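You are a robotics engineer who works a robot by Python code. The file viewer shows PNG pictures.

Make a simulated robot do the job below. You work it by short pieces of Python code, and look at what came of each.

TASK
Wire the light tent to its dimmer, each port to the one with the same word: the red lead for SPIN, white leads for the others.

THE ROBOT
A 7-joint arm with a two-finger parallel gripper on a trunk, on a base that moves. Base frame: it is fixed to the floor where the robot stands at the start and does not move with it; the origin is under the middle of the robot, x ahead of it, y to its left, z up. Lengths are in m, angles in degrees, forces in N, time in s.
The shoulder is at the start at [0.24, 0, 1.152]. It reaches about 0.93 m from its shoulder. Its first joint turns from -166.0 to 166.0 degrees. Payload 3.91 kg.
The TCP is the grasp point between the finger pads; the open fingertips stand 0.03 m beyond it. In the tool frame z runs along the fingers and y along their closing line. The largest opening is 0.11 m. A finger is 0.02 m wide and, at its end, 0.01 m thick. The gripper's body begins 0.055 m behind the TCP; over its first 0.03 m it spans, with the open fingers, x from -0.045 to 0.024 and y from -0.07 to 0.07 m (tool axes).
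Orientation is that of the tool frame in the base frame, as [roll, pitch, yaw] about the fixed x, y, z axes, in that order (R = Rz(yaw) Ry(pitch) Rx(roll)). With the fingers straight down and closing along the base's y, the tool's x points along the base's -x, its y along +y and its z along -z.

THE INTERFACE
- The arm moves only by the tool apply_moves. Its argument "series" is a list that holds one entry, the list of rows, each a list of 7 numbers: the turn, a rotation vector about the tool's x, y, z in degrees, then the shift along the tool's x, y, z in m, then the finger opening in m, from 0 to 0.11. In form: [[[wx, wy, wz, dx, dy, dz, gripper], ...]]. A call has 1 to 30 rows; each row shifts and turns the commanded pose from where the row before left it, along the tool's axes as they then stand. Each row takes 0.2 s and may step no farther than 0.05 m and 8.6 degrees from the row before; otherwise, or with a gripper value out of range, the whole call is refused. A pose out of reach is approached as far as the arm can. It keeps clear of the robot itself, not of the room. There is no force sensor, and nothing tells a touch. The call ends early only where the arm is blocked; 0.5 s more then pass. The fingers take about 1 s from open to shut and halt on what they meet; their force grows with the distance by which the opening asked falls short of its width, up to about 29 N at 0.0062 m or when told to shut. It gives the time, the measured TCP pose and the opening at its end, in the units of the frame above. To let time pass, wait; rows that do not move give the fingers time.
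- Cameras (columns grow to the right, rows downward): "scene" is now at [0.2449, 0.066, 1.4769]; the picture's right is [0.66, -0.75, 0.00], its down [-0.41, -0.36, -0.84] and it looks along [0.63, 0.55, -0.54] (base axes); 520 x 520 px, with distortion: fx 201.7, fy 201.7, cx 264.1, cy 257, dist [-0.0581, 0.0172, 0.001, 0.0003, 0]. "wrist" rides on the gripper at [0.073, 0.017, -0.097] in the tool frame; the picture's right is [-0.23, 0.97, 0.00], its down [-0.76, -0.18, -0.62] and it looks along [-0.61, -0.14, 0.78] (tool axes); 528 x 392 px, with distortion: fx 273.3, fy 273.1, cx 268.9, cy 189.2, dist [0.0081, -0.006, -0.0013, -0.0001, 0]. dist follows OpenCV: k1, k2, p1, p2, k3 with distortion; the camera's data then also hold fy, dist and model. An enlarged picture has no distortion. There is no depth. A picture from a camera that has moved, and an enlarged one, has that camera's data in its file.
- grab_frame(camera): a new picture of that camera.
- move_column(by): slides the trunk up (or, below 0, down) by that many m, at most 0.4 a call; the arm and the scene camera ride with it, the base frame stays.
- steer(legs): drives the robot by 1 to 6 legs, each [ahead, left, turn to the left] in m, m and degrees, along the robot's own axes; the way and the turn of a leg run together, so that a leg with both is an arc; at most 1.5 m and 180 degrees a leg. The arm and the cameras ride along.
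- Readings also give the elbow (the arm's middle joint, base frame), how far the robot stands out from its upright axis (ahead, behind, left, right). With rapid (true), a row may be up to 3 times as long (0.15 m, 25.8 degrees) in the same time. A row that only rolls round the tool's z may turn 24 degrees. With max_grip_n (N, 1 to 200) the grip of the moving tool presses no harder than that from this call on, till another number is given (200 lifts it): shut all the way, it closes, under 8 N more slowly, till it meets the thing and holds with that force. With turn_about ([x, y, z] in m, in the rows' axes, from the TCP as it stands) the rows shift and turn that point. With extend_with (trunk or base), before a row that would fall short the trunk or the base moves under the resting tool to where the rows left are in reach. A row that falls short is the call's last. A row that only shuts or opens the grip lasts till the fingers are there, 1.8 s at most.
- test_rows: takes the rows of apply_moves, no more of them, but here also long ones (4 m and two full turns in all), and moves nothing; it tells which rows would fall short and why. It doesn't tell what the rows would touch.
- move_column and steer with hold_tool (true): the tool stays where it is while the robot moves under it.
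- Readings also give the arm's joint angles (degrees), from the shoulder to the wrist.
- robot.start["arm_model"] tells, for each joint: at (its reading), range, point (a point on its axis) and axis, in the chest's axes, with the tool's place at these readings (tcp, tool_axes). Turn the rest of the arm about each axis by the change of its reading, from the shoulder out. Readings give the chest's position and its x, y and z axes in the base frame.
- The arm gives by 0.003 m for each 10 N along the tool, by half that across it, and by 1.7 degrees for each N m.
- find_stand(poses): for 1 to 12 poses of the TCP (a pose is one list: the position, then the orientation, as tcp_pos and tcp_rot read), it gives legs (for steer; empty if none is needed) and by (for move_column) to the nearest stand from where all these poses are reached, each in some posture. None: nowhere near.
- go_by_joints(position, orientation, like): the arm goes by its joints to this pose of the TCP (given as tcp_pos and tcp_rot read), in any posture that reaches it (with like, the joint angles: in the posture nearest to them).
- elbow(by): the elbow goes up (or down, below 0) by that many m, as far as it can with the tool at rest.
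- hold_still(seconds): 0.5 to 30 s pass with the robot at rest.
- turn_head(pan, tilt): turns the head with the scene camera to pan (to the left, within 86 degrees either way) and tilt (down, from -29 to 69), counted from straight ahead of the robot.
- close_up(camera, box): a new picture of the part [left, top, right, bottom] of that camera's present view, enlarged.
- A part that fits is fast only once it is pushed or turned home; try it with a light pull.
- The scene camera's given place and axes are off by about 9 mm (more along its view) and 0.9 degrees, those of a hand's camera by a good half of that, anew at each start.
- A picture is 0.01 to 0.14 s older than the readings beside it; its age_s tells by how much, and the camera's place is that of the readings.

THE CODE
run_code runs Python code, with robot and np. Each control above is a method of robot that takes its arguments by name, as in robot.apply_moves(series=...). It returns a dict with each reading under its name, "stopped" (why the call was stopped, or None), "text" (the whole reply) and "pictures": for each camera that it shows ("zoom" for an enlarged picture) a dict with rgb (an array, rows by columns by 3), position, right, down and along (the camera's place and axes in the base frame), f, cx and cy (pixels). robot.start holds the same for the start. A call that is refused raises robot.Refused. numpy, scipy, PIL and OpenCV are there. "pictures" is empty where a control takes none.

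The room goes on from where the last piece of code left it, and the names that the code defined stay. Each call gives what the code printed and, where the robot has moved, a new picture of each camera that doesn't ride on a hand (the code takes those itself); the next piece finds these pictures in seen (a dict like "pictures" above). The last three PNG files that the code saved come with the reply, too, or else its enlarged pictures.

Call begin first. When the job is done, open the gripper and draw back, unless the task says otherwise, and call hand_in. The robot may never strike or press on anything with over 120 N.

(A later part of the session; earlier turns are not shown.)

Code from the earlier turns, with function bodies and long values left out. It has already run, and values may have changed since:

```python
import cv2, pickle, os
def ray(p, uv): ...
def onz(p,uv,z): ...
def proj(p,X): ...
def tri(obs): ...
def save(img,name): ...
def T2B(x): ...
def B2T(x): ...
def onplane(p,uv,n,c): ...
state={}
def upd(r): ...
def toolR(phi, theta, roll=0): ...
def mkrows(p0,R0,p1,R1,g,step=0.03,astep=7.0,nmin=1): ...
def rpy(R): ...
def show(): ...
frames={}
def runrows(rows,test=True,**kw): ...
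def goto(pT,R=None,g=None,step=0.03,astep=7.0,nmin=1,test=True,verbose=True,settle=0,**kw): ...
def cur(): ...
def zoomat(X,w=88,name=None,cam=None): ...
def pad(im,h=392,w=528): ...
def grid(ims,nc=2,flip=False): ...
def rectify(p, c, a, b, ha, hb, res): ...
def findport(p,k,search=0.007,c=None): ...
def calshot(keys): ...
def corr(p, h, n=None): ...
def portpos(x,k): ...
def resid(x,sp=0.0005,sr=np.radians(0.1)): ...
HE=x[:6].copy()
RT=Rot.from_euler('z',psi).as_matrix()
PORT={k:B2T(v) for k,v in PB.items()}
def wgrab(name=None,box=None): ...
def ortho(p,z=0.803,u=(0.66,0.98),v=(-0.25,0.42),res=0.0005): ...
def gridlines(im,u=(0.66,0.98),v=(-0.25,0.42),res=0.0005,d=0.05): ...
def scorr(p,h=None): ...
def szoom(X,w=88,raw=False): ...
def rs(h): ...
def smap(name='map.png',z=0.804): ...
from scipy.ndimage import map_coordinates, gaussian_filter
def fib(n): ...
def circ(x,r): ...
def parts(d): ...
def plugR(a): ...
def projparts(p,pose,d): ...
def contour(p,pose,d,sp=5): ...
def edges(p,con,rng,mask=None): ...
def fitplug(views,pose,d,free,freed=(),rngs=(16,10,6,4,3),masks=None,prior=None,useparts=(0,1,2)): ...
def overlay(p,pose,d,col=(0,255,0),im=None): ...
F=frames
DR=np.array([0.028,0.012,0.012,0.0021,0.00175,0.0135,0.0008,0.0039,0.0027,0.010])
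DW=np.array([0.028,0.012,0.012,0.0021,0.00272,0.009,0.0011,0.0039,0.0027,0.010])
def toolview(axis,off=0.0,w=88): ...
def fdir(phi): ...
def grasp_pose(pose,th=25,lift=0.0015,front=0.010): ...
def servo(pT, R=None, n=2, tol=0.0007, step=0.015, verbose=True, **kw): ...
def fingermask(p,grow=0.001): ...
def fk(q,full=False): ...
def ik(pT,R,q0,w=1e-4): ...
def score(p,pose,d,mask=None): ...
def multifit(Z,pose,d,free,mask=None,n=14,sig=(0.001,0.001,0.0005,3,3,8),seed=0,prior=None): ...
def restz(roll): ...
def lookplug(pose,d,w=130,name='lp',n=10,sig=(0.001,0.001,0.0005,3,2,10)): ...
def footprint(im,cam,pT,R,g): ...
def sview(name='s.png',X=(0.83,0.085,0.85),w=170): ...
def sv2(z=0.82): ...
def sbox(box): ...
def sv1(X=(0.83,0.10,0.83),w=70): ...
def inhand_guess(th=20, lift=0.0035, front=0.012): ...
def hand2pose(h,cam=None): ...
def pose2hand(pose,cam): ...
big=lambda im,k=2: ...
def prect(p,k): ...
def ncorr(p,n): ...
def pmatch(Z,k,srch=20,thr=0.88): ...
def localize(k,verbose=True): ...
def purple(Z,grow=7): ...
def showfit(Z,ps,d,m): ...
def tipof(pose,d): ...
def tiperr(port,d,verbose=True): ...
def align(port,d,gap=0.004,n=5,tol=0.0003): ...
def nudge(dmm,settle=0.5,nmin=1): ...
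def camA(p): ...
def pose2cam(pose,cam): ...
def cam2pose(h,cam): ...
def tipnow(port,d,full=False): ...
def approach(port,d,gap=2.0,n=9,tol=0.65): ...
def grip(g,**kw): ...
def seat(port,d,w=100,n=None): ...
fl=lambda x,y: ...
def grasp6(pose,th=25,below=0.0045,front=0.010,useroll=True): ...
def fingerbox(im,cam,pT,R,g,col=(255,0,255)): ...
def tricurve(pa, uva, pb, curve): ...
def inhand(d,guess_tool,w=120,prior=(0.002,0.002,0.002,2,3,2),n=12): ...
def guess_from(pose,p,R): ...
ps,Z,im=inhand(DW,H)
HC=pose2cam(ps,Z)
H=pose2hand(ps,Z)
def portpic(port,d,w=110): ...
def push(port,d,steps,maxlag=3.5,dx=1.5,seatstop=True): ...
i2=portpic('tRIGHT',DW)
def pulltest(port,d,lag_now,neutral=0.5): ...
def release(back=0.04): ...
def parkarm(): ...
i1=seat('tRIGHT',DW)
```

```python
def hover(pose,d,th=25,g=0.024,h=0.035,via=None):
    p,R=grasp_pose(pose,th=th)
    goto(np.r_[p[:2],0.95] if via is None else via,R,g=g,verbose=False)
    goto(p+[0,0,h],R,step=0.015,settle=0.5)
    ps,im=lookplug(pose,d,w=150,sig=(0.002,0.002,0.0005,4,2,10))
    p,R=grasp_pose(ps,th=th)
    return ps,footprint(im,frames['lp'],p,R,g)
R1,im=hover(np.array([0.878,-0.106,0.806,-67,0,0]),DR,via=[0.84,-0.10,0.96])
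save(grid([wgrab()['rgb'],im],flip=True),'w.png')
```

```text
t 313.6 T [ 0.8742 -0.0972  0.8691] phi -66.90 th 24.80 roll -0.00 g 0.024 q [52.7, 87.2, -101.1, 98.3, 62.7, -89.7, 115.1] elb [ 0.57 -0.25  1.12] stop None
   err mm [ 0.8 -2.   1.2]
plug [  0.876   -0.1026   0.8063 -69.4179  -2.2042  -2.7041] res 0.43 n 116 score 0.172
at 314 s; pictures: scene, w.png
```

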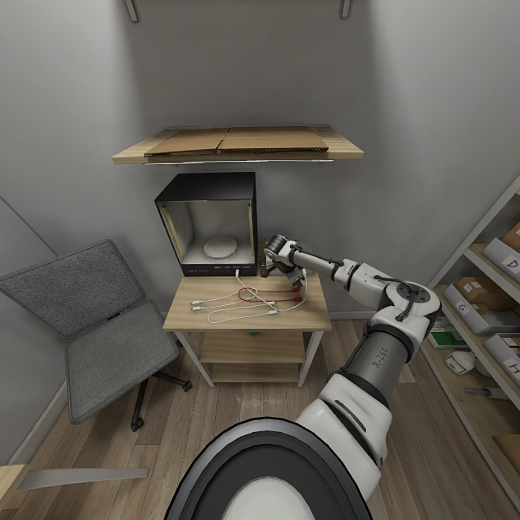

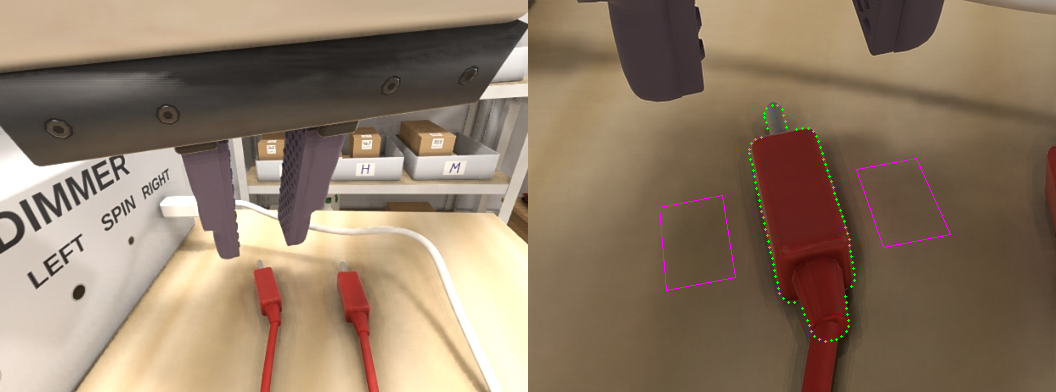

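```python
state['cp']=state['cp']+T2B([0.0005,-0.0006,0.0014])
def pick(pose,d,th=25,lift=0.0012,front=0.010,g=0.024):
    global H
    p,R=grasp_pose(pose,th=th,lift=lift,front=front)
    goto(p+[0,0,0.012],R,g=g,step=0.01,verbose=False)
    goto(p,R,step=0.004,settle=0.5)
    a=zoomat(pose[:3],w=130,name='pre'); m=purple(a)
    ps,_,e,c=fitplug([a],pose,d,(0,1,3,5),rngs=(14,8,5,3),masks=[m])
    hh=pose2hand(ps,a); print('  plug in tool frame before closing',hh[0],'wanted',guess_from(pose,p,R)[0])
    grip(0.0,max_grip_n=28)
    b=zoomat(pose[:3],w=130)
    H=guess_from(np.r_[pose[:2],0.806,pose[3],0,0],p,R)
    return [overlay(a,ps,d),b['rgb']]
ims=pick(R1,DR)
goto(cur()+[-0.003,0.012,0.03],step=0.008,settle=0.5)
save(grid(ims,flip=True),'w.png')
```

```text
t 316.4 T [ 0.8712 -0.0917  0.8344] phi -69.50 th 24.90 roll 0.00 g 0.024 q [51.2, 84.0, -103.7, 96.2, 60.1, -88.8, 118.6] elb [ 0.58 -0.24  1.1 ] stop None
   err mm [-0.6 -0.1  1.8]
  plug in tool frame before closing [0.0001 0.0024 0.031 ] wanted [0.0005 0.     0.0289]
grip 0.0108
t 319.6 T [ 0.8692 -0.0794  0.8656] phi -69.50 th 24.90 roll 0.00 g 0.0108 q [50.9, 85.6, -100.7, 98.5, 62.2, -92.2, 119.2] elb [ 0.57 -0.24  1.12] stop None
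   err mm [0.4 0.2 3. ]
at 320 s; pictures: scene, w.png
```

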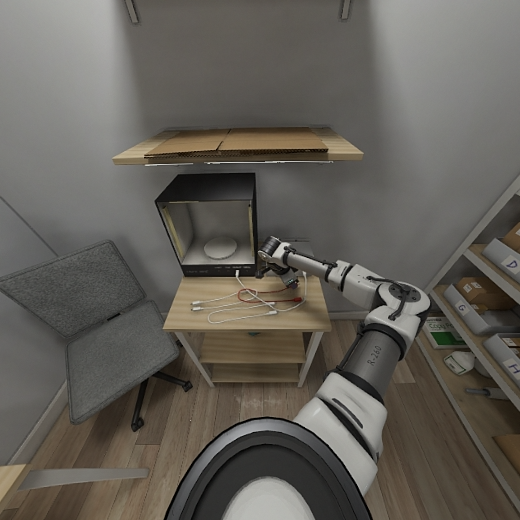

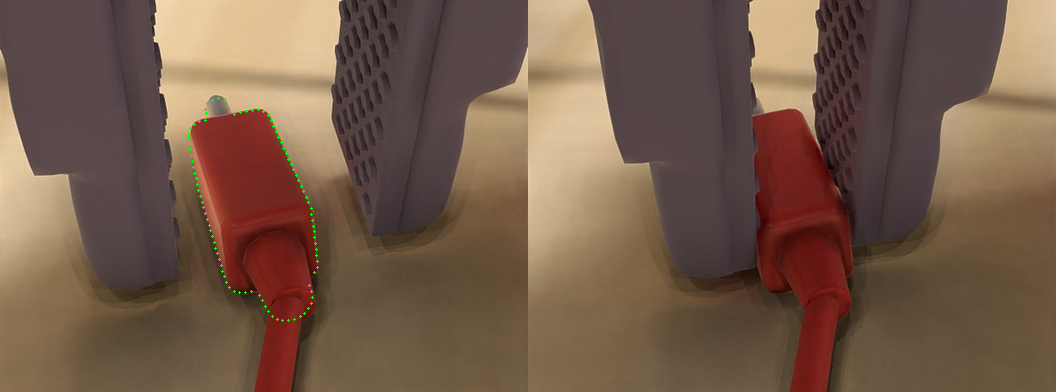

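```python
goto([0.875,-0.03,0.91],toolR(-30,25),step=0.008,astep=4,verbose=False)
goto([0.885,0.04,0.915],toolR(0,25),step=0.008,astep=4,settle=0.5)
i1=sv2()
goto([0.90,0.085,0.89],step=0.008,verbose=False)
goto([0.895,0.0975,0.872],step=0.008,settle=0.5)
ps,Z,im=inhand(DR,H); save(big(im),'z.png'); save(np.vstack([i1,sv2()]),'s.png')
```

```text
t 324.6 T [0.8858 0.04   0.917 ] phi -0.20 th 24.90 roll -0.00 g 0.0108 q [51.1, 94.4, -97.2, 108.9, 69.7, -69.2, 63.1] elb [ 0.58 -0.24  1.16] stop None
   err mm [0.8 0.  2. ]
t 327.9 T [0.8942 0.0981 0.8755] phi -0.02 th 24.90 roll 0.18 g 0.0108 q [42.1, 89.8, -101.6, 104.4, 63.3, -68.5, 69.4] elb [ 0.62 -0.2   1.14] stop None
   err mm [-0.8  0.6  3.5]
   0.1793 0.36 72 [ 0.9122  0.0982  0.8456 -0.0272  1.0699 -0.2538]
   0.1792 0.34 71 [ 0.9122  0.0982  0.8456 -0.0449  1.0847 -0.2984]
   0.1791 0.38 73 [ 0.9122  0.0981  0.8456 -0.0651  1.0541 -0.4478]
   guess [ 0.9059  0.0982  0.8489 -0.0155 -0.0999  0.1814]  tool frame [-0.0037  0.      0.0346]
at 328 s; pictures: scene, z.png, s.png
```

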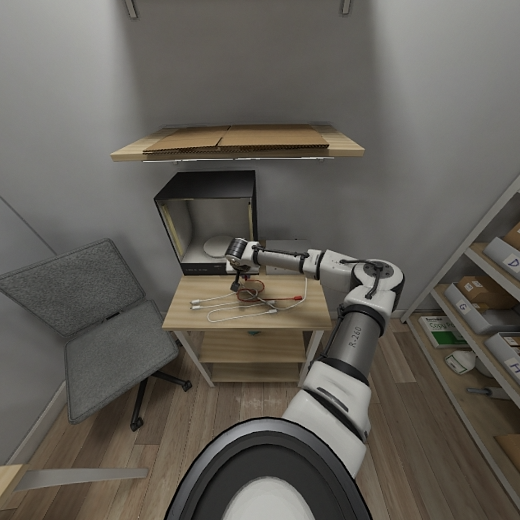

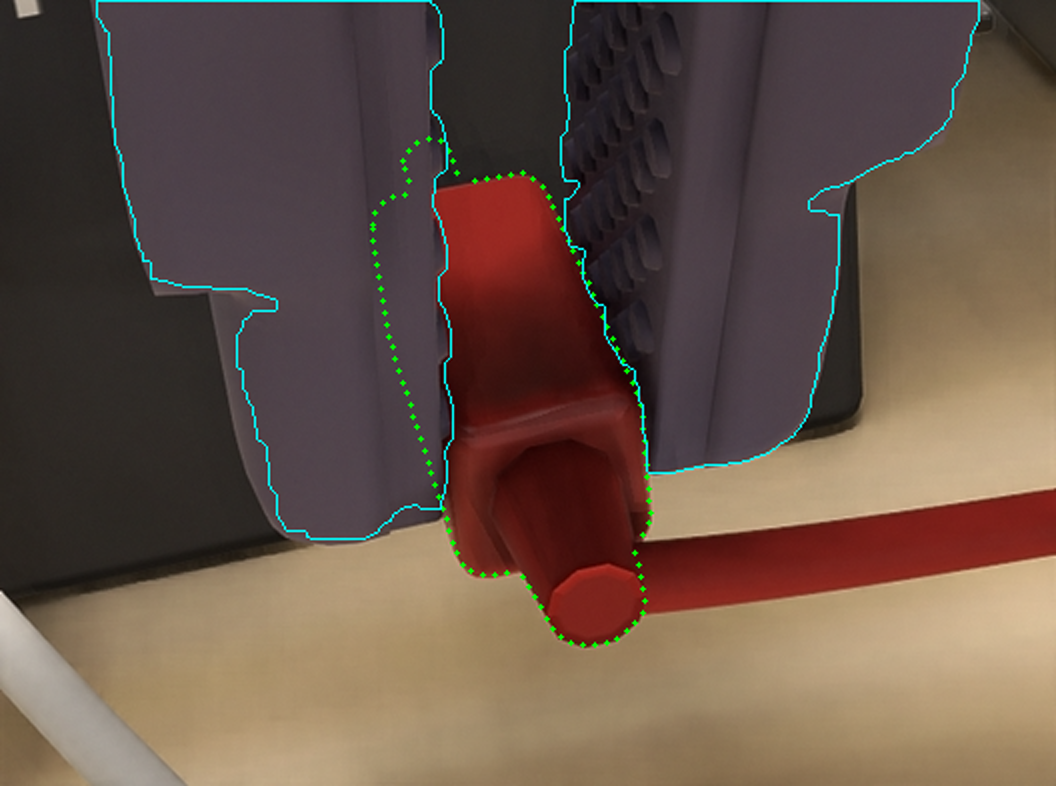

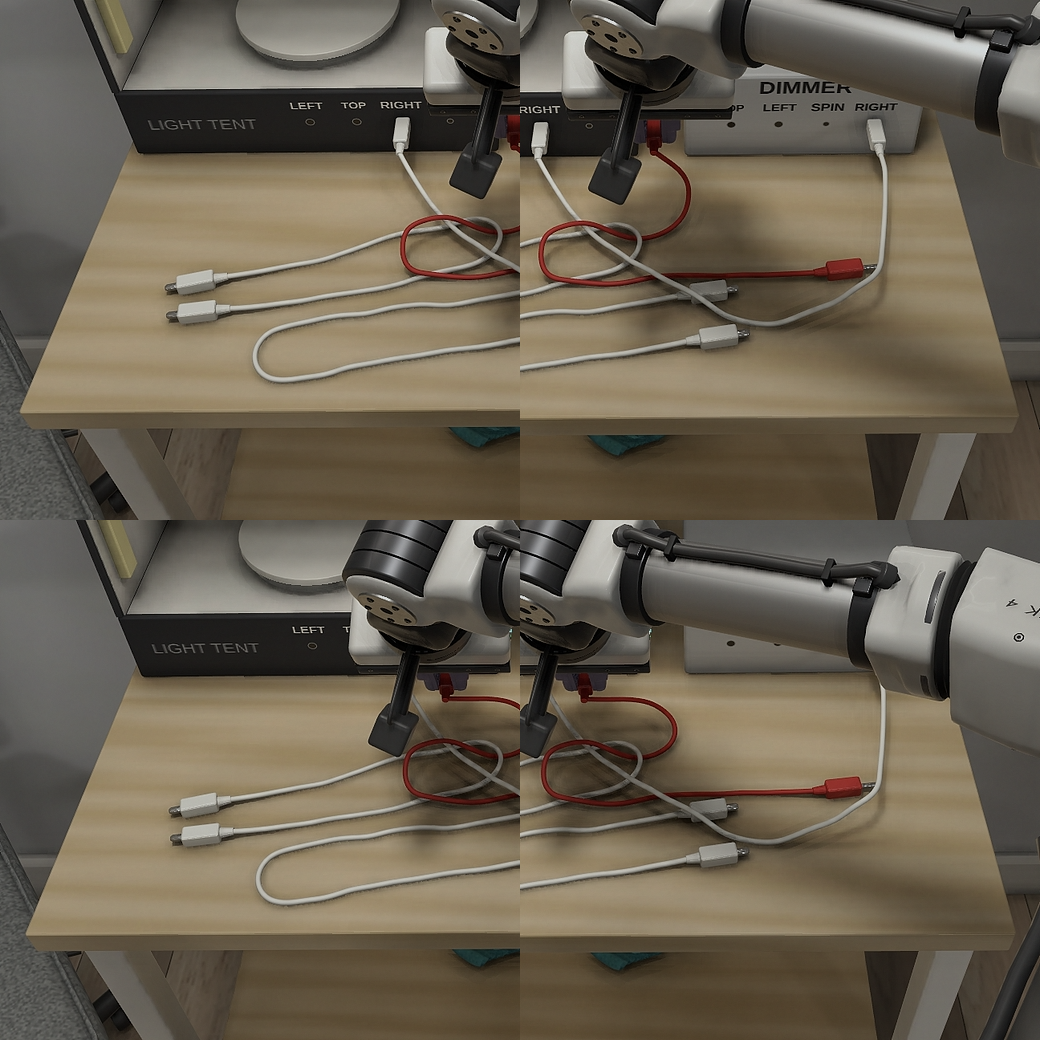

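```python
def lin(p,gamma=1.0):
    q={k:v for k,v in p.items() if k!='_sm'}
    im=(p['rgb'].astype(np.float32)/255)**gamma
    Y=im@np.array([0.299,0.587,0.114],np.float32); sc=1.0/max(0.25**gamma,np.median(Y))*0.5
    q['_sm']=gaussian_filter(np.dstack([Y*sc,im*sc*0.25]),(0.8,0.8,0)); return q
m=purple(Z)
for gm in(1.0,2.2):
    Zl=lin(Z,gm); p2,_,e,c=fitplug([Zl],ps,DR,range(6),rngs=(4,3,3),masks=[m],prior=[0.01,0.01,0.01,2,3,2]); print(gm,p2,e,c,pose2hand(p2,Z)[0])
    for vs,pose,d in [(('r_a','r_b'),[0.8376,-0.1008,0.8058,-97.5,0,0],DR),(('w_a','w_b'),[0.770,-0.0064,0.806,-81.5,0,0],DW)]:
        V=[]
        for n in vs:
            p=F[n]; q_,_,e,c=fitplug([p],pose,d,[0,1,3]); q=lin(p,gm); q['position']=p['position']-T2B(q_[:3]-np.array(pose[:3])); V.append(q)
        q_,dd,e,c=fitplug(V,pose,d,[0,1,2,3,4],[0,1,2,4,5,7,8,9],rngs=(4,3,3)); print('   ',(dd*1000).round(2),round(e,2),c)
```

```text
1.0 [ 0.9112  0.0983  0.8462 -0.104   0.4835  0.2658] 0.1975344575532566 67 [-0.003   0.0002  0.0337]
    [27.72 11.98 11.93  2.1   1.69 13.46  0.8   3.86  2.67  9.96] 0.1 330
    [27.8  11.94 12.02  2.1   2.69  9.01  1.1   3.9   2.69  9.99] 0.12 311
2.2 [ 0.9112  0.0983  0.8462 -0.0274  0.4392 -0.0712] 0.16650737339130445 66 [-0.0031  0.0002  0.0338]
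    [27.73 12.02 11.91  2.1   1.69 13.47  0.8   3.85  2.69  9.94] 0.11 339
    [27.78 11.91 12.01  2.1   2.69  9.03  1.1   3.89  2.71  9.78] 0.14 314
at 328 s; pictures: none, as the robot has not moved
```

```python
DR=np.array([0.0278,0.01195,0.01195,0.0021,0.00170,0.0135,0.0008,0.00387,0.00268,0.010])
DW=np.array([0.0278,0.01195,0.01195,0.0021,0.00270,0.009,0.0011,0.00387,0.00268,0.010])
a=frames['pre']; al=lin(a); ma=purple(a)
q1,_,e,c=fitplug([al],R1,DR,(0,1,3,5),rngs=(14,8,5,3),masks=[ma]); print(q1,e,c,pose2hand(q1,a)[0],pose2cam(q1,a)[0])
q2,_,e,c=fitplug([al],q1,DR,range(6),rngs=(5,3,3),masks=[ma]); print(q2,e,c,pose2hand(q2,a)[0],pose2cam(q2,a)[0])
Zl=lin(Z); p2,_,e,c=fitplug([Zl],ps,DR,range(6),rngs=(4,3,3),masks=[m],prior=[0.01,0.01,0.01,2,3,2]); print(p2,e,c,pose2hand(p2,Z)[0],pose2cam(p2,Z)[0])
for p_ in(a,Z): print(p_['tR'].T@(p_['position']-p_['tp']))
print(HC[0])
```

```text
[  0.8765  -0.1007   0.8063 -71.6564  -2.2042 -16.557 ] 1.0249377876179282 86 [0.0025 0.0018 0.0299] [-0.0003 -0.0193  0.1471]
[  0.8759  -0.0972   0.8091 -71.5678  -3.9981 -15.8242] 0.7713349915998653 96 [0.0045 0.0025 0.0258] [-0.0001 -0.0184  0.1426]
[ 0.9104  0.0984  0.8468 -0.1156  0.3969  0.079 ] 0.1935050311710548 67 [-0.0026  0.0003  0.0329] [-0.0001 -0.0183  0.1502]
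[ 0.0762  0.0193 -0.0977]
[ 0.0736  0.0188 -0.0966]
[-0.001  -0.0197  0.1456]
at 328 s; pictures: none, as the robot has not moved
```

```python
g0=R1.copy(); g0[4:]=0; g0[2]=0.806
r_=multifit(a,g0,DR,(0,1,3,5),ma,n=8,sig=(0.002,0.002,0,2,0,3))
q1,_,e,c=fitplug([al],r_[0][3],DR,(0,1,3,5),rngs=(4,3),masks=[ma]); print(q1,e,c,pose2cam(q1,a)[0])
q2,_,e,c=fitplug([al],q1,DR,range(6),rngs=(4,3,3),masks=[ma]); print(q2,e,c,pose2cam(q2,a)[0])
save(grid([overlay(a,q2,DR),overlay(Z,p2,DR)],flip=True),'w.png')
```

```text
[  0.878   -0.1034   0.806  -69.6621   0.      -1.1875] 0.28874066324807457 111 [ 0.0008 -0.0183  0.1498]
[  0.8783  -0.1046   0.8052 -69.6316  -0.2099  -0.3564] 0.24398784767504395 108 [ 0.0008 -0.0184  0.1513]
at 328 s; pictures: w.png
```

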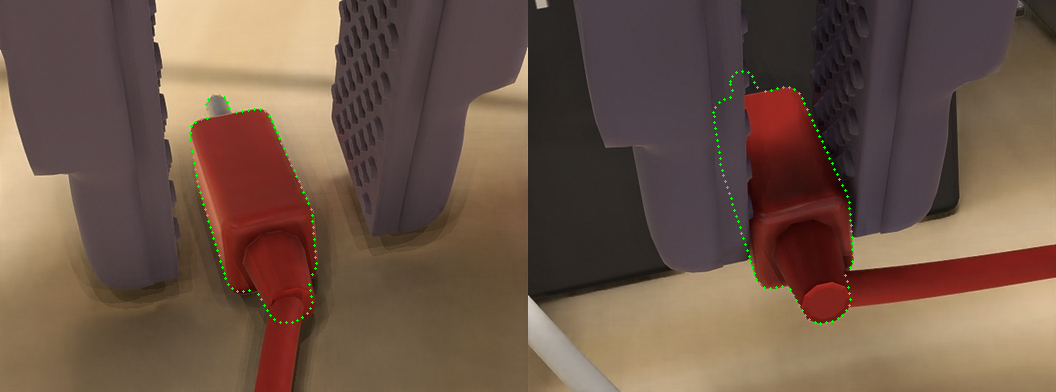

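```python
def inhand(d,guess_tool,w=120,prior=(0.002,0.002,0.002,2,3,2),n=12):
    W=wgrab(); ps0=hand2pose(guess_tool,W)
    Z=zoomat(ps0[:3]-[0.002,0,0],w=w,name='ih',cam=W); m=purple(Z)
    ps0=hand2pose(guess_tool,Z)
    res=multifit(Z,ps0,d,range(6),m,n=n,sig=(0.001,0.001,0.001,2,2,2),prior=list(prior))
    print('   robust',res[0][3],pose2cam(res[0][3],Z)[0])
    p2,_,e,c=fitplug([lin(Z)],res[0][3],d,range(6),rngs=(4,3,3),masks=[m],prior=[0.005,0.005,0.005,2,3,2])
    print('   linear',p2,pose2cam(p2,Z)[0],'res %.2f n %d'%(e,c),' tool frame',pose2hand(p2,Z)[0])
    return p2,Z,showfit(Z,p2,d,m)
HC=pose2cam(p2,Z); H=pose2hand(p2,Z)
localize('t')
approach('tSPIN',DR,tol=0.55)
i1=portpic('tSPIN',DR)
push('tSPIN',DR,4,maxlag=2.5)
i2=portpic('tSPIN',DR)
save(grid([i1,i2],flip=True),'w.png')
```

```text
loc n=14 med res 0.03 px  rot [-0.06 -0.02  0.02] shift mm [-0.28 -1.18 -0.29]
   tip-port [-17.83  -0.32   7.  ] yaw -0.10 pitch 0.40
   tip-port [-6.43 -0.29 -1.1 ] yaw -0.12 pitch 0.51
   tip-port [-1.47 -0.23 -0.22] yaw -0.08 pitch 0.43
   tip-port [-0.52  0.68 -0.19] lag [ 0.3 -0.8  0.1] yaw -0.10 pitch 0.41 g 0.0108 panel shift [-0.2 -0.1 -0.1]
   tip-port [ 0.98  0.47 -0.2 ] lag [ 0.3 -0.6  0.1] yaw -0.16 pitch 0.40 g 0.0108 panel shift [-0.9 -0.2  0.8]
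   tip-port [1.94 0.09 0.21] lag [ 0.8 -0.2 -0.3] yaw -0.13 pitch 0.42 g 0.0108 panel shift [-1.8  0.2 -1.4]
   tip-port [2.54 0.06 0.29] lag [ 1.7 -0.2 -0.4] yaw -0.15 pitch 0.40 g 0.0108 panel shift [-0.5 -0.7  0.9]
at 334 s; pictures: scene, w.png
```

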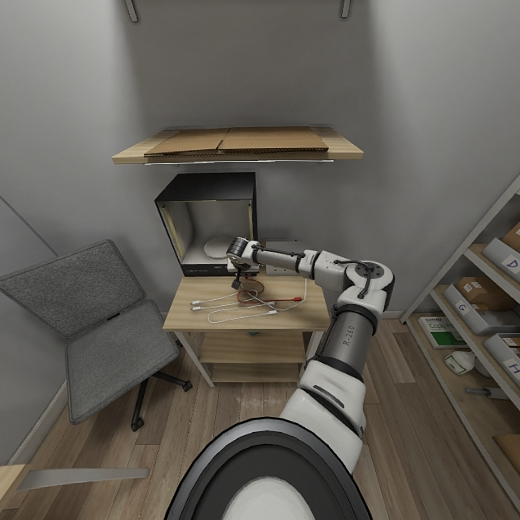

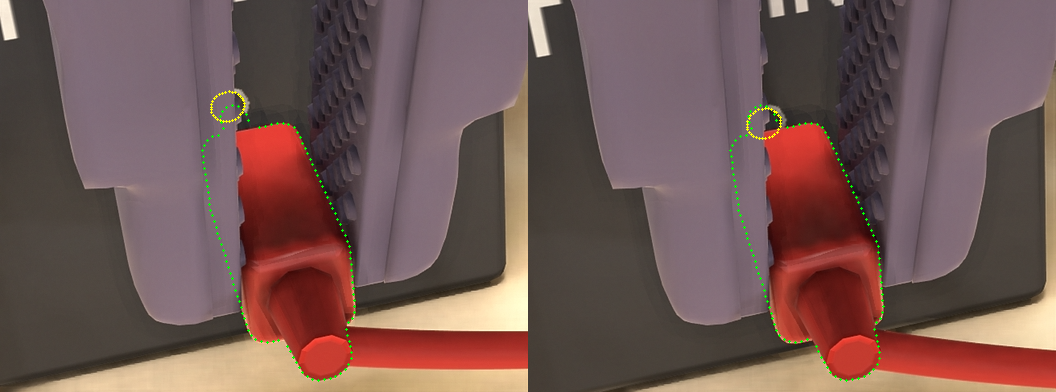

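```python
e,lag=push('tSPIN',DR,13,maxlag=5.5)
i2=portpic('tSPIN',DR)
save(grid([i1,i2],flip=True),'w.png')
```

```text
tip-port [4.01 0.13 0.13] lag [ 1.8 -0.2 -0.2] yaw -0.08 pitch 0.40 g 0.0108 panel shift [ 0.3 -0.3 -0.5]
   tip-port [5.53 0.1  0.19] lag [ 1.7 -0.2 -0.3] yaw -0.11 pitch 0.35 g 0.0108 panel shift [-0.8  1.5  0.3]
   tip-port [7.23 0.07 0.22] lag [ 1.5 -0.2 -0.3] yaw -0.11 pitch 0.14 g 0.0108 panel shift [-1.  -0.8 -0.8]
   tip-port [8.06 0.09 0.23] lag [ 2.2 -0.2 -0.3] yaw -0.15 pitch 0.05 g 0.0108 panel shift [ 0.4 -1.1  0.4]
   tip-port [8.98 0.1  0.19] lag [ 2.8 -0.2 -0.3] yaw -0.16 pitch -0.13 g 0.0108 panel shift [-1.3 -0.3  0. ]
   tip-port [9.94 0.13 0.21] lag [ 3.3 -0.2 -0.3] yaw -0.33 pitch -0.28 g 0.0108 panel shift [0.2 1.1 0.6]
   tip-port [12.87  0.13  0.12] lag [ 1.9 -0.2 -0.2] yaw -0.33 pitch 0.04 g 0.0108 panel shift [-0.2 -0.2  0.4]
   tip-port [12.73  0.12  0.15] lag [ 3.5 -0.2 -0.3] yaw -0.39 pitch -0.15 g 0.0108 panel shift [-0.1 -0.7 -0. ]
   tip-port [13.98  0.17  0.07] lag [ 3.8 -0.3 -0.2] yaw -0.25 pitch -0.24 g 0.0108 panel shift [-0.3  0.  -0.6]
   tip-port [13.84  0.13  0.14] lag [ 5.4 -0.2 -0.3] yaw -0.29 pitch -0.46 g 0.0108 panel shift [-0.4  1.1 -0.9]
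at 344 s; pictures: scene, w.png
```

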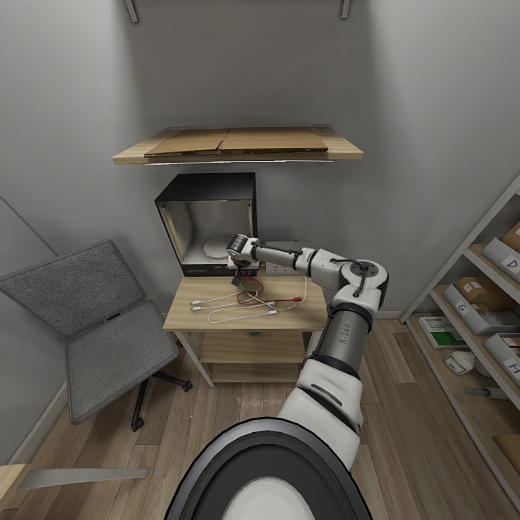

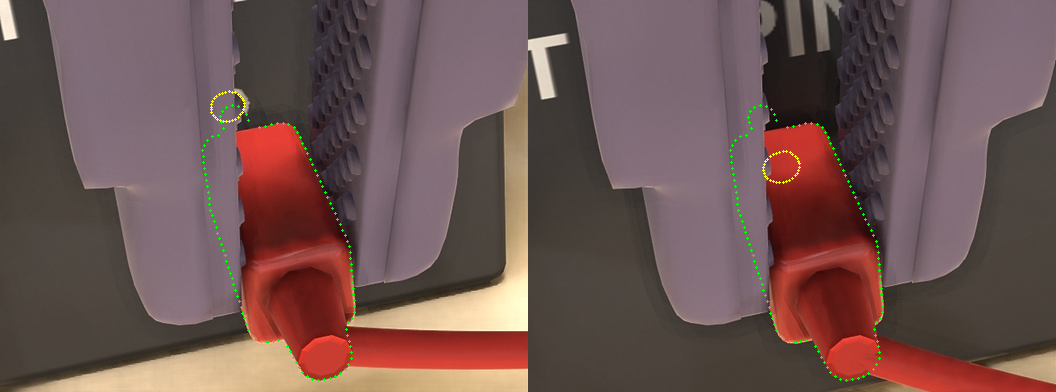

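```python
pulltest('tSPIN',DR,5.4,neutral=0.3)
release()
def seat(port,d,w=100,n=None):
    if n is None: n,_=localize(port[0])
    pp=np.r_[PORT[port]-[0.0139,0,0],0,0,0]
    Z=ncorr(zoomat(pp[:3],w=w),n); m=purple(Z); dd=d.copy(); dd[5]=0.0002; dd[6]=0.0001
    pr=[0.005,0.0001,0.0001,0.5,0.5,100]
    res=multifit(Z,pp,dd,range(6),m,n=8,sig=(0.001,0.0002,0.0002,1,1,15),prior=pr)
    g=res[0][3].copy(); g[1:3]=pp[1:3]
    ps,_,e,c=fitplug([lin(Z)],g,dd,range(6),rngs=(4,3),masks=[m],prior=pr)
    print(port,'gap mm %.2f'%((pp[0]-ps[0])*1000),((ps[:3]-pp[:3])*1000).round(2),ps[3:].round(1),'res %.2f'%e)
    return overlay(Z,ps,dd)
i1=seat('tSPIN',DR); w1=wgrab()['rgb']
def lookplug(pose,d,w=130,name='lp',n=10,sig=(0.001,0.001,0.0005,3,2,10)):
    Z=zoomat(pose[:3],w=w,name=name); m=fingermask(Z)
    res=multifit(Z,pose,d,(0,1,3,4,5),m,n=n,sig=sig,prior=[1,1,1,100,2,100])
    ps=res[0][3].copy(); z=restz(ps[5]); cam=B2T(Z['position']); ps[:3]=cam+(ps[:3]-cam)*(z-cam[2])/(ps[2]-cam[2])
    ps,_,e,c=fitplug([Z],ps,d,(0,1,3,4,5),rngs=(5,3),masks=[m],prior=[1,1,1,100,1,100])
    print('plug',ps,'res %.2f n %d score %.3f'%(e,c,res[0][0]))
    return ps,overlay(Z,ps,d)
goto([0.84,0.02,0.96],toolR(-30,25),verbose=False)
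R2,im=hover(np.array([0.829,-0.104,0.806,-88,0,0]),DR,via=[0.83,-0.08,0.93])
save(grid([w1,i1,wgrab()['rgb'],im],flip=True),'w.png')
```

```text
tip-port [13.91  0.14  0.16] lag [ 0.3 -0.3 -0.3] yaw -0.25 pitch 0.33 g 0.0108 panel shift [0.1 0.4 0. ]
   tip-port [13.87  0.16  0.23] lag [-0.7 -0.3 -0.3] yaw -0.28 pitch 0.61 g 0.0108 panel shift [ 0.  -0.4  1.2]
   tip-port [13.83  0.13  0.23] lag [-1.7 -0.2 -0.3] yaw -0.30 pitch 0.83 g 0.0108 panel shift [ 0.  -0.4 -0.1]
   tip-port [13.97  0.17  0.17] lag [ 0.7 -0.3 -0.3] yaw -0.12 pitch 0.50 g 0.0108 panel shift [0.1 0.2 1.3]
grip 0.0257
t 351.8 T [0.8777 0.0983 0.9178] phi 0.10 th 21.90 roll -0.00 g 0.0257 q [43.3, 94.6, -98.0, 107.3, 71.5, -71.9, 68.0] elb [ 0.61 -0.2   1.16] stop None
   err mm [2.  0.2 1.7]
   loc n=15 med res 0.04 px  rot [ 0.09 -0.03 -0.02] shift mm [ 0.27 -0.81  1.48]
tSPIN gap mm -0.15 [0.15 0.15 0.  ] [0.2 1.  0.2] res 0.16
t 357.3 T [ 0.8281 -0.0934  0.8692] phi -87.60 th 24.70 roll 0.00 g 0.0239 q [52.7, 89.6, -103.8, 101.6, 70.2, -94.9, 138.2] elb [ 0.57 -0.25  1.14] stop None
   err mm [-0.5 -1.1  1.3]
plug [  0.8297  -0.1036   0.8061 -83.244   -1.5227  -2.3974] res 0.41 n 111 score 0.179
at 357 s; pictures: scene, w.png
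```

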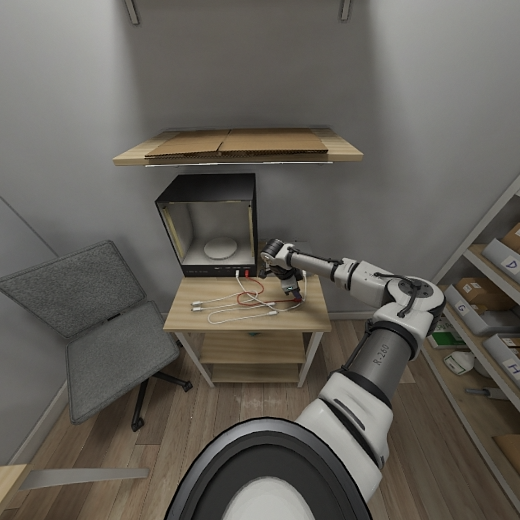

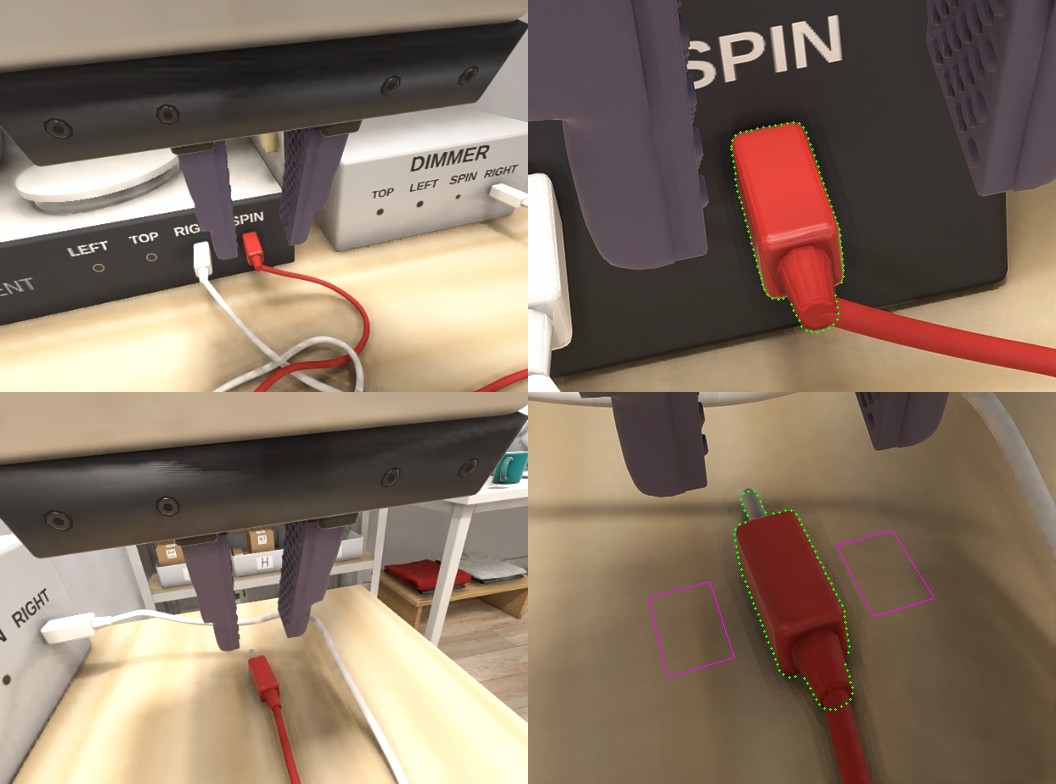

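```python
state['cp']=state['cp']+np.array([0,0,0.001])
R2[4:]=0; R2[2]=0.806
ims=pick(R2,DR)
goto(cur()+[0.003,0.016,0.012],step=0.006,verbose=False)
goto([0.85,-0.075,0.875],toolR(-55,25),step=0.008,astep=4,verbose=False)
goto([0.885,-0.102,0.872],toolR(0,25),step=0.008,astep=4,settle=0.5)
ps,Z,im=inhand(DR,H); save(grid(ims+[wgrab()['rgb'],im],flip=True),'z.png'); save(sv2(),'s.png')
```

```text
t 359.9 T [ 0.8298 -0.0908  0.8348] phi -83.18 th 24.60 roll -0.18 g 0.0239 q [52.2, 87.0, -107.4, 100.7, 65.8, -90.9, 135.2] elb [ 0.57 -0.25  1.13] stop None
   err mm [1.5 1.1 2.2]
  plug in tool frame before closing [-0.0011 -0.0015  0.0322] wanted [ 0.0006 -0.      0.0291]
grip 0.0109
t 368.3 T [ 0.8862 -0.1022  0.8773] phi 0.08 th 24.90 roll 0.18 g 0.0109 q [64.1, 92.1, -107.6, 103.5, 69.0, -54.1, 47.9] elb [ 0.51 -0.29  1.17] stop None
   err mm [ 1.2 -0.2  5.3]
   robust [ 0.9015 -0.1023  0.8465  0.0175  1.0858 -0.1401] [-0.0003 -0.019   0.1513]
   linear [ 0.9003 -0.1021  0.8473 -0.046   0.46    0.4811] [-0.0003 -0.0189  0.1498] res 0.25 n 68  tool frame [-0.0002 -0.0001  0.0332]
at 368 s; pictures: scene, z.png, s.png
```

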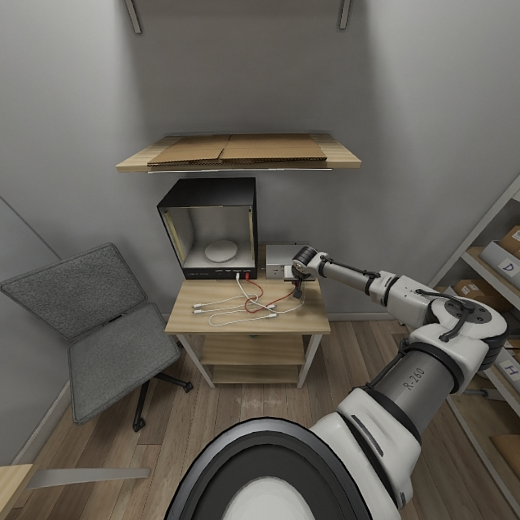

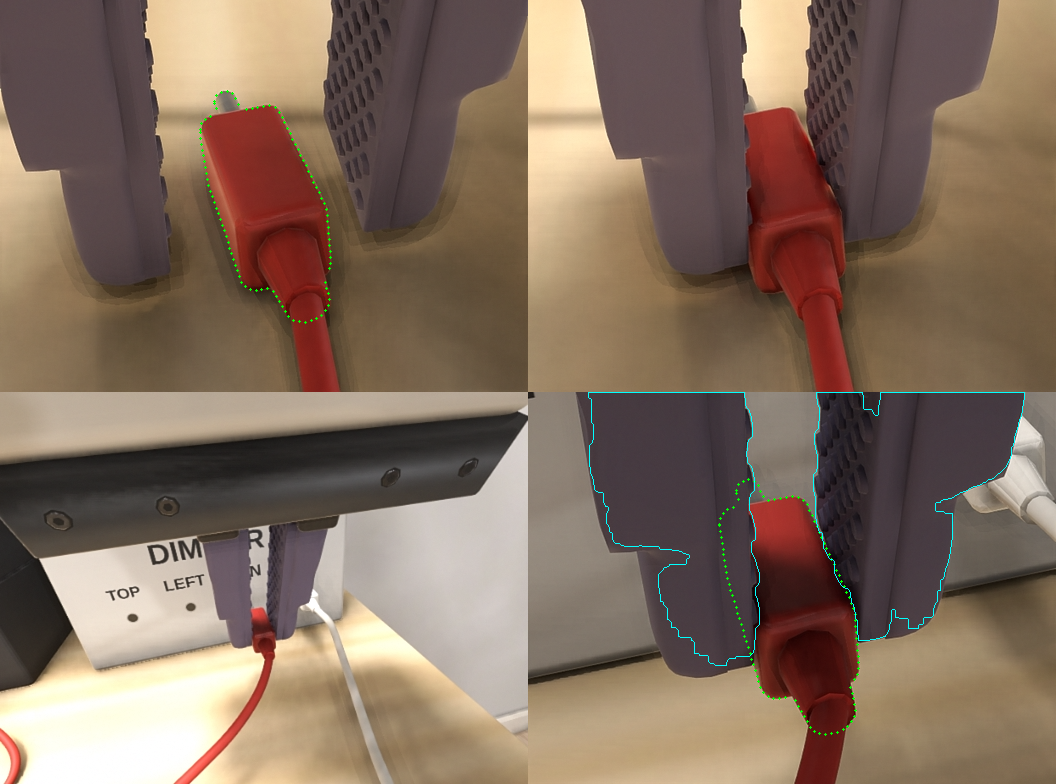

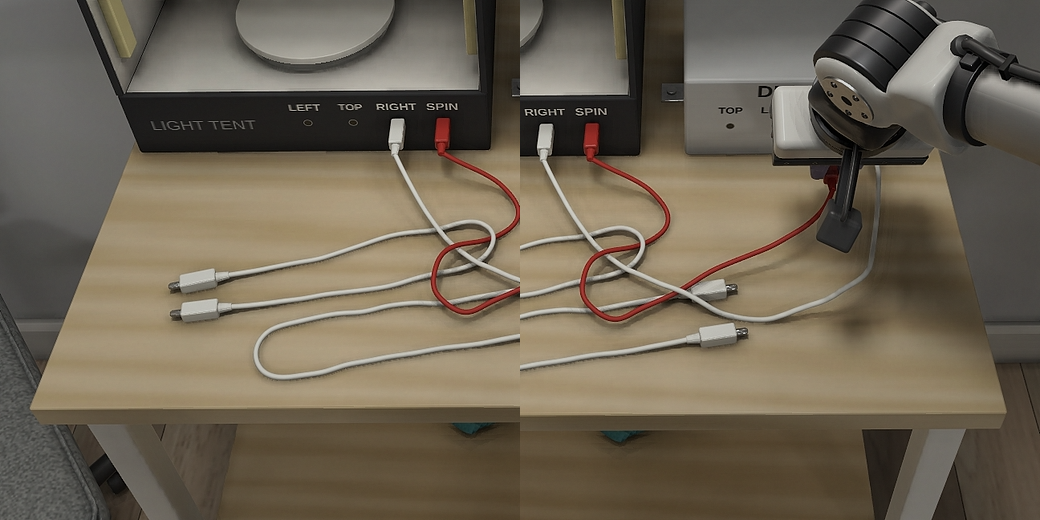

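```python
HC=pose2cam(ps,Z); H=pose2hand(ps,Z)
localize('d')
approach('dSPIN',DR,tol=0.55)
i1=portpic('dSPIN',DR)
e,lag=push('dSPIN',DR,4,maxlag=2.5)
i2=portpic('dSPIN',DR)
save(grid([i1,i2],flip=True),'w.png')
```

```text
loc n=9 med res 0.07 px  rot [-0.02 -0.04 -0.  ] shift mm [0.45 0.49 0.14]
   tip-port [-26.88   0.38   7.7 ] yaw -0.05 pitch 0.49
   tip-port [-5.69 -0.18 -0.44] yaw -0.14 pitch 0.54
   tip-port [-2.62 -0.2  -2.66] yaw -0.17 pitch 0.50
   tip-port [-1.56 -0.2  -0.63] yaw -0.16 pitch 0.51
   tip-port [-2.62  0.82 -0.77] yaw -0.11 pitch 0.51
   tip-port [-1.52 -0.2   0.23] yaw -0.12 pitch 0.52
   tip-port [-0.65 -0.14 -0.84] lag [ 0.4 -0.2  0.7] yaw -0.18 pitch 0.49 g 0.0109 panel shift [-1.5 -1.6  0.7]
   tip-port [ 0.46 -0.08  0.13] lag [ 0.8 -0.3 -0.2] yaw -0.17 pitch 0.49 g 0.0109 panel shift [-0.  -0.5 -1.3]
   tip-port [2.21 0.04 0.09] lag [ 0.6 -0.4 -0.2] yaw -0.15 pitch 0.44 g 0.0109 panel shift [-0.6 -0.5  0.1]
   tip-port [ 3.13 -0.02  0.05] lag [ 1.2 -0.3 -0.2] yaw 0.01 pitch 0.46 g 0.0109 panel shift [ 0.8 -0.6 -0.6]
at 378 s; pictures: scene, w.png
```

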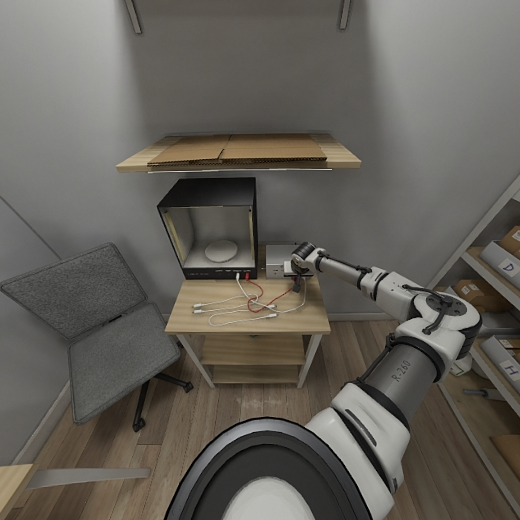

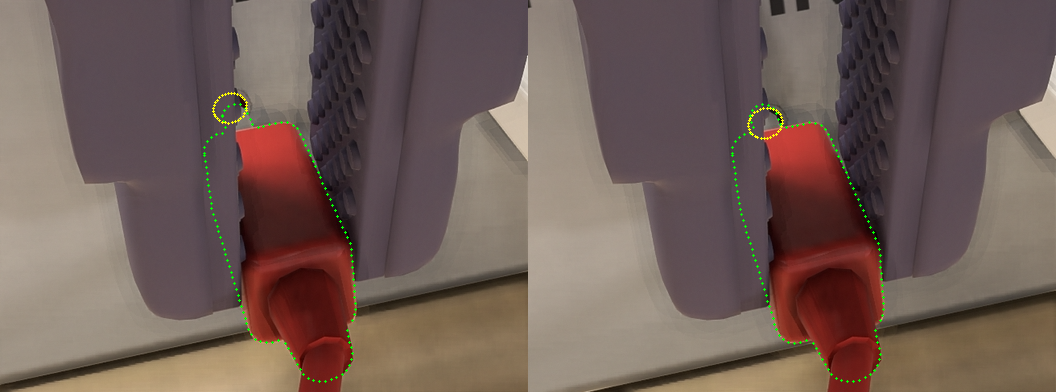

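```python
e,lag=push('dSPIN',DR,13,maxlag=5.5)
i2=portpic('dSPIN',DR)
if e[0]>12.8:
    pulltest('dSPIN',DR,lag[0],neutral=0.3)
    release()
    i1=seat('dSPIN',DR); save(grid([i2,i1],flip=True),'w.png')
    parkarm(); a,b=smap()
else: save(big(i2),'w.png')
```

```text
tip-port [ 4.1  -0.04  0.1 ] lag [ 1.7 -0.3 -0.2] yaw -0.13 pitch 0.36 g 0.0109 panel shift [-0.1 -0.8  0. ]
   tip-port [ 6.38 -0.1   0.09] lag [ 0.9 -0.3 -0.2] yaw -0.02 pitch 0.43 g 0.0109 panel shift [0.2 0.3 0.5]
   tip-port [ 7.21 -0.05  0.12] lag [ 1.6 -0.3 -0.2] yaw -0.17 pitch 0.24 g 0.0109 panel shift [-0.8 -0.1  0.4]
   tip-port [ 7.78 -0.07  0.11] lag [ 2.5 -0.3 -0.2] yaw -0.17 pitch 0.14 g 0.0109 panel shift [ 0.4  0.  -0.7]
   tip-port [ 8.44 -0.06  0.07] lag [ 3.3 -0.3 -0.2] yaw -0.20 pitch 0.20 g 0.0109 panel shift [ 0.3  0.  -0.7]
   tip-port [ 9.23 -0.08  0.07] lag [ 4.1 -0.3 -0.2] yaw -0.20 pitch 0.01 g 0.0109 panel shift [ 0.  -1.2 -0. ]
   tip-port [11.41 -0.07  0.09] lag [ 3.4 -0.3 -0.2] yaw -0.03 pitch 0.03 g 0.0109 panel shift [-0.1 -0.2 -0.9]
   tip-port [13.18 -0.08  0.06] lag [ 3.1 -0.3 -0.2] yaw -0.14 pitch 0.00 g 0.0109 panel shift [ 0.5 -0.2 -1.5]
   tip-port [13.89 -0.09  0.01] lag [ 3.9 -0.3 -0.1] yaw -0.09 pitch -0.12 g 0.0109 panel shift [ 0.1 -0.4  0. ]
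   tip-port [13.88 -0.07 -0.01] lag [ 5.4 -0.3 -0.1] yaw -0.12 pitch -0.36 g 0.0109 panel shift [-0.5  0.4 -0.9]
   tip-port [13.89 -0.09  0.07] lag [ 0.3 -0.3 -0.2] yaw -0.02 pitch 0.21 g 0.0109 panel shift [-0.8  0.7 -0.3]
   tip-port [13.92 -0.08  0.12] lag [-0.7 -0.3 -0.2] yaw -0.13 pitch 0.73 g 0.0109 panel shift [ 0.3 -1.4 -0.7]
   tip-port [13.82 -0.11  0.11] lag [-1.6 -0.3 -0.2] yaw -0.16 pitch 0.80 g 0.0109 panel shift [-0.5 -0.3 -0.4]
   tip-port [13.85 -0.08  0.15] lag [ 0.8 -0.3 -0.3] yaw -0.16 pitch 0.65 g 0.0109 panel shift [ 0.3 -0.8 -0.6]
grip 0.026
t 396.8 T [ 0.8754 -0.1023  0.9209] phi -0.03 th 21.80 roll 0.19 g 0.026 q [65.7, 94.8, -102.2, 105.2, 76.1, -60.4, 44.3] elb [ 0.5  -0.3   1.19] stop None
   err mm [0.8 0.4 4. ]
   loc n=13 med res 0.06 px  rot [-0.   -0.06 -0.  ] shift mm [ 0.38  0.76 -0.17]
dSPIN gap mm -1.07 [ 1.07  0.1  -0.01] [ 0.3  2.8 -0. ] res 0.35
t 400.4 T [ 0.6988 -0.2405  1.054 ] phi 0.01 th 4.80 roll 0.10 g 0.026 q [94.7, 105.9, -84.3, 113.6, 105.5, -84.1, 19.5] elb [ 0.33 -0.33  1.25] stop None
   err mm [-1.2 -0.5  4. ]
at 400 s; pictures: scene, w.png, map.png
```

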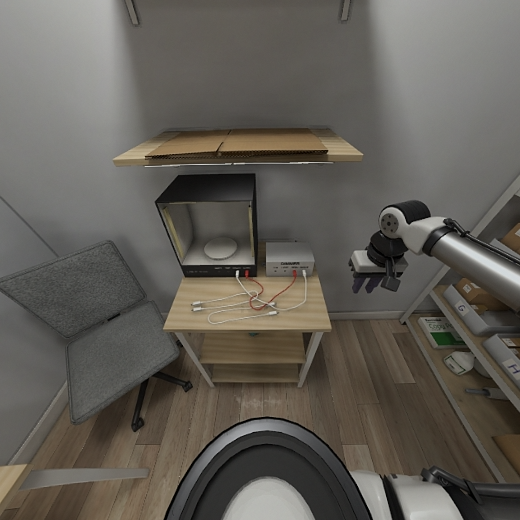

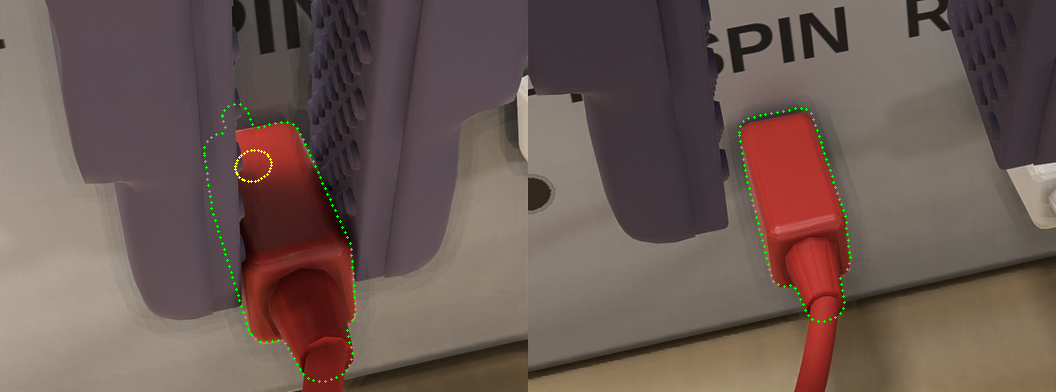

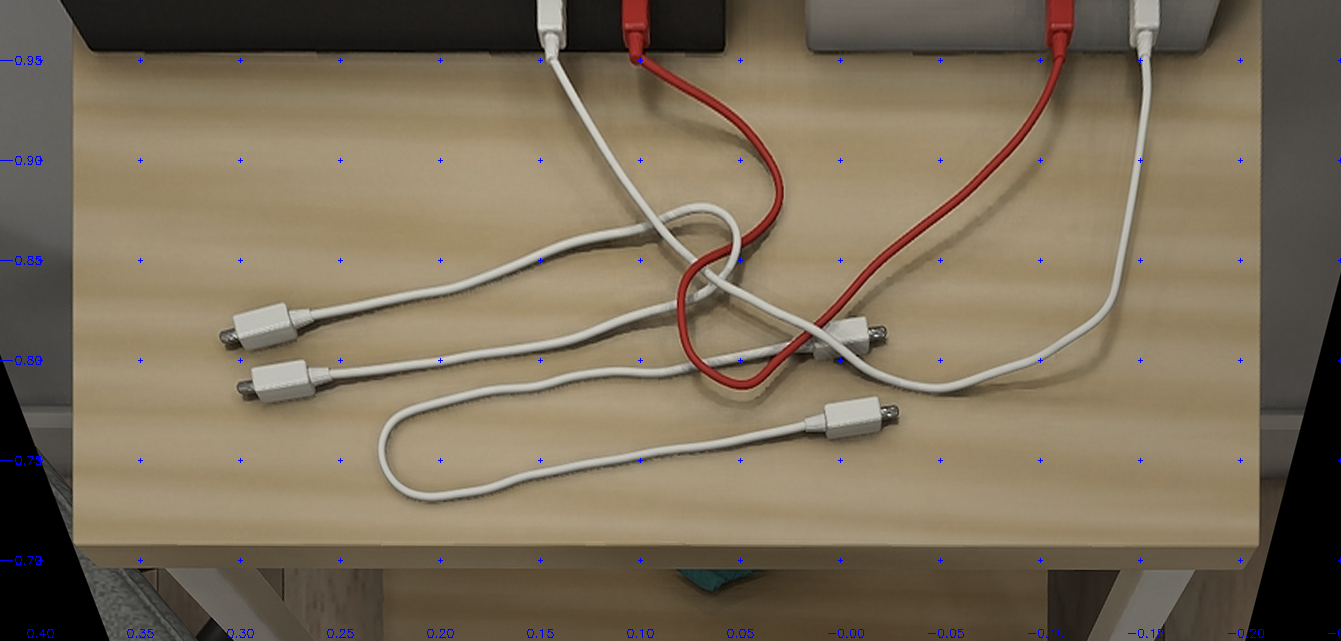

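```python
MOUNT=np.array([0.0725,0.0181,-0.0968])+HE[3:]
def sync():
    W=wgrab(); pc=W['position']-state['R']@MOUNT
    new=(pc+state['p'])/2; print('   sync mm',(B2T(new-state['cp'])*1000).round(1)); state['cp']=new
sync()
goto([0.76,0.05,0.98],toolR(30,20),verbose=False)
A2,im=hover(np.array([0.789,0.279,0.806,97,0,0]),DW,via=[0.79,0.22,0.94],g=0.024)
sync()
save(grid([wgrab()['rgb'],im],flip=True),'w.png')
```

```text
sync mm [-0.9 -0.9  4.2]
t 407.6 T [0.7927 0.2691 0.8668] phi 97.04 th 25.00 roll 0.09 g 0.0241 q [31.4, 82.4, -98.2, 100.1, 93.9, -61.4, -31.4] elb [ 0.65 -0.14  1.1 ] stop None
   err mm [ 2.3  1.7 -1.1]
plug [ 0.7901  0.2763  0.806  99.1879 -0.637  -0.4798] res 0.09 n 110 score 0.140
   sync mm [ 3.4  1.5 -1.4]
at 408 s; pictures: scene, w.png
```

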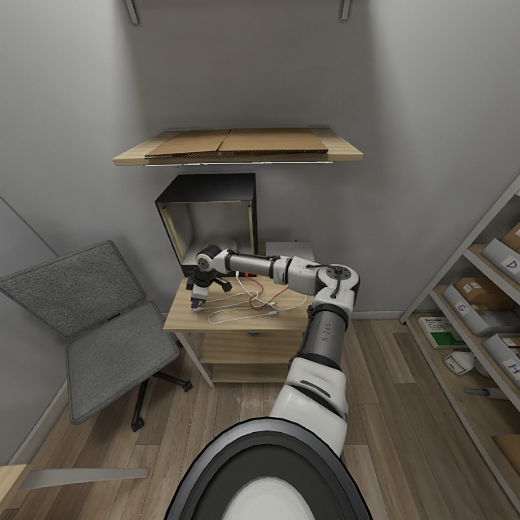

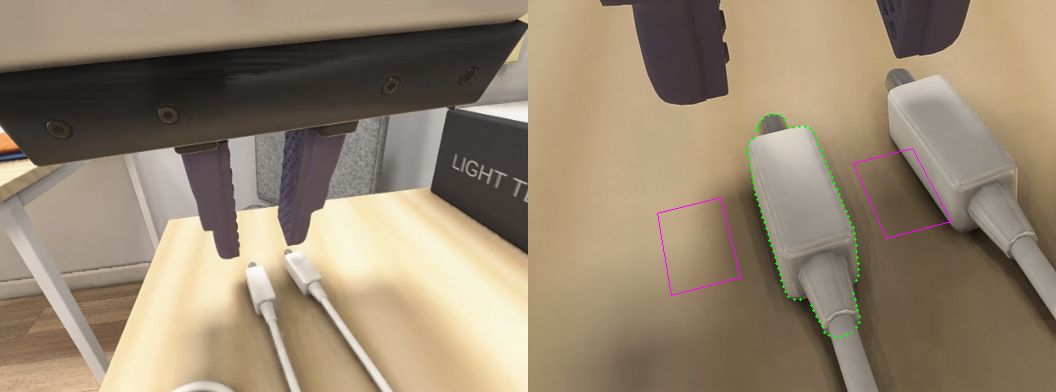

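```python
def camtcp(cam): return B2T(cam['position']-cam['tR']@MOUNT)
def pick(pose,d,th=25,lift=0.0015,front=0.010,g=0.024,close=True):
    global H
    pose=pose.copy(); p,R=grasp_pose(pose,th=th,lift=lift,front=front)
    goto(p+[0,0,0.014],R,g=g,step=0.01,verbose=False,settle=0.5)
    for i in range(3):
        a=zoomat(pose[:3],w=130,name='pre'); m=purple(a)
        ps=multifit(a,pose,d,(0,1,3,5),m,n=5,sig=(0.002,0.002,0,2,0,3))[0][3]
        p2,_=grasp_pose(np.r_[ps[:3],pose[3]],th=th,lift=lift,front=front); e=p2+[0,0,0.014]-camtcp(a)
        print('   hover error mm',(e*1000).round(1),'yaw',ps[3].round(1),'roll',ps[5].round(1))
        if np.abs(e[:2]).max()<0.0009: break
        goto(cur()+e*[0.8,0.8,0.6],settle=0.5,verbose=False); e=e*[0.2,0.2,0.4]
    goto(cur()+e*[0.5,0.5,0.7]-[0,0,0.014],R,step=0.004,settle=0.5)
    a=zoomat(pose[:3],w=130,name='pre'); m=purple(a)
    ps=multifit(a,ps,d,(0,1,3,5),m,n=5,sig=(0.002,0.002,0,2,0,3))[0][3]
    hh=(RT.T@a['tR']).T@(ps[:3]-camtcp(a)); print('   plug in tool frame',hh,'cam',pose2cam(ps,a)[0],'wanted',guess_from(pose,p,R)[0])
    if close: grip(0.0,max_grip_n=28)
    b=zoomat(pose[:3],w=130)
    H=(hh*[1,0,1],guess_from(np.r_[pose[:2],0.806,pose[3],0,0],p,R)[1])
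    return [overlay(a,ps,d),b['rgb']]
A2[4:]=0; A2[2]=0.806
ims=pick(A2,DW,g=0.018)
save(grid(ims,flip=True),'w.png')
```

```text
hover error mm [-0.5  2.3 -1.8] yaw 99.4 roll 0.7
   hover error mm [ 0.4  0.2 -0.5] yaw 99.4 roll 0.4
t 411.8 T [0.7909 0.266  0.8317] phi 99.10 th 25.10 roll -0.00 g 0.0181 q [31.3, 80.0, -101.0, 98.4, 92.7, -59.6, -35.2] elb [ 0.64 -0.14  1.08] stop None
   err mm [-0.8 -0.8  0.2]
   plug in tool frame [0.0005 0.0011 0.0281] cam [ 0.0006 -0.0171  0.1454] wanted [ 0.0007 -0.      0.0294]
grip 0.0108
at 413 s; pictures: scene, w.png
```

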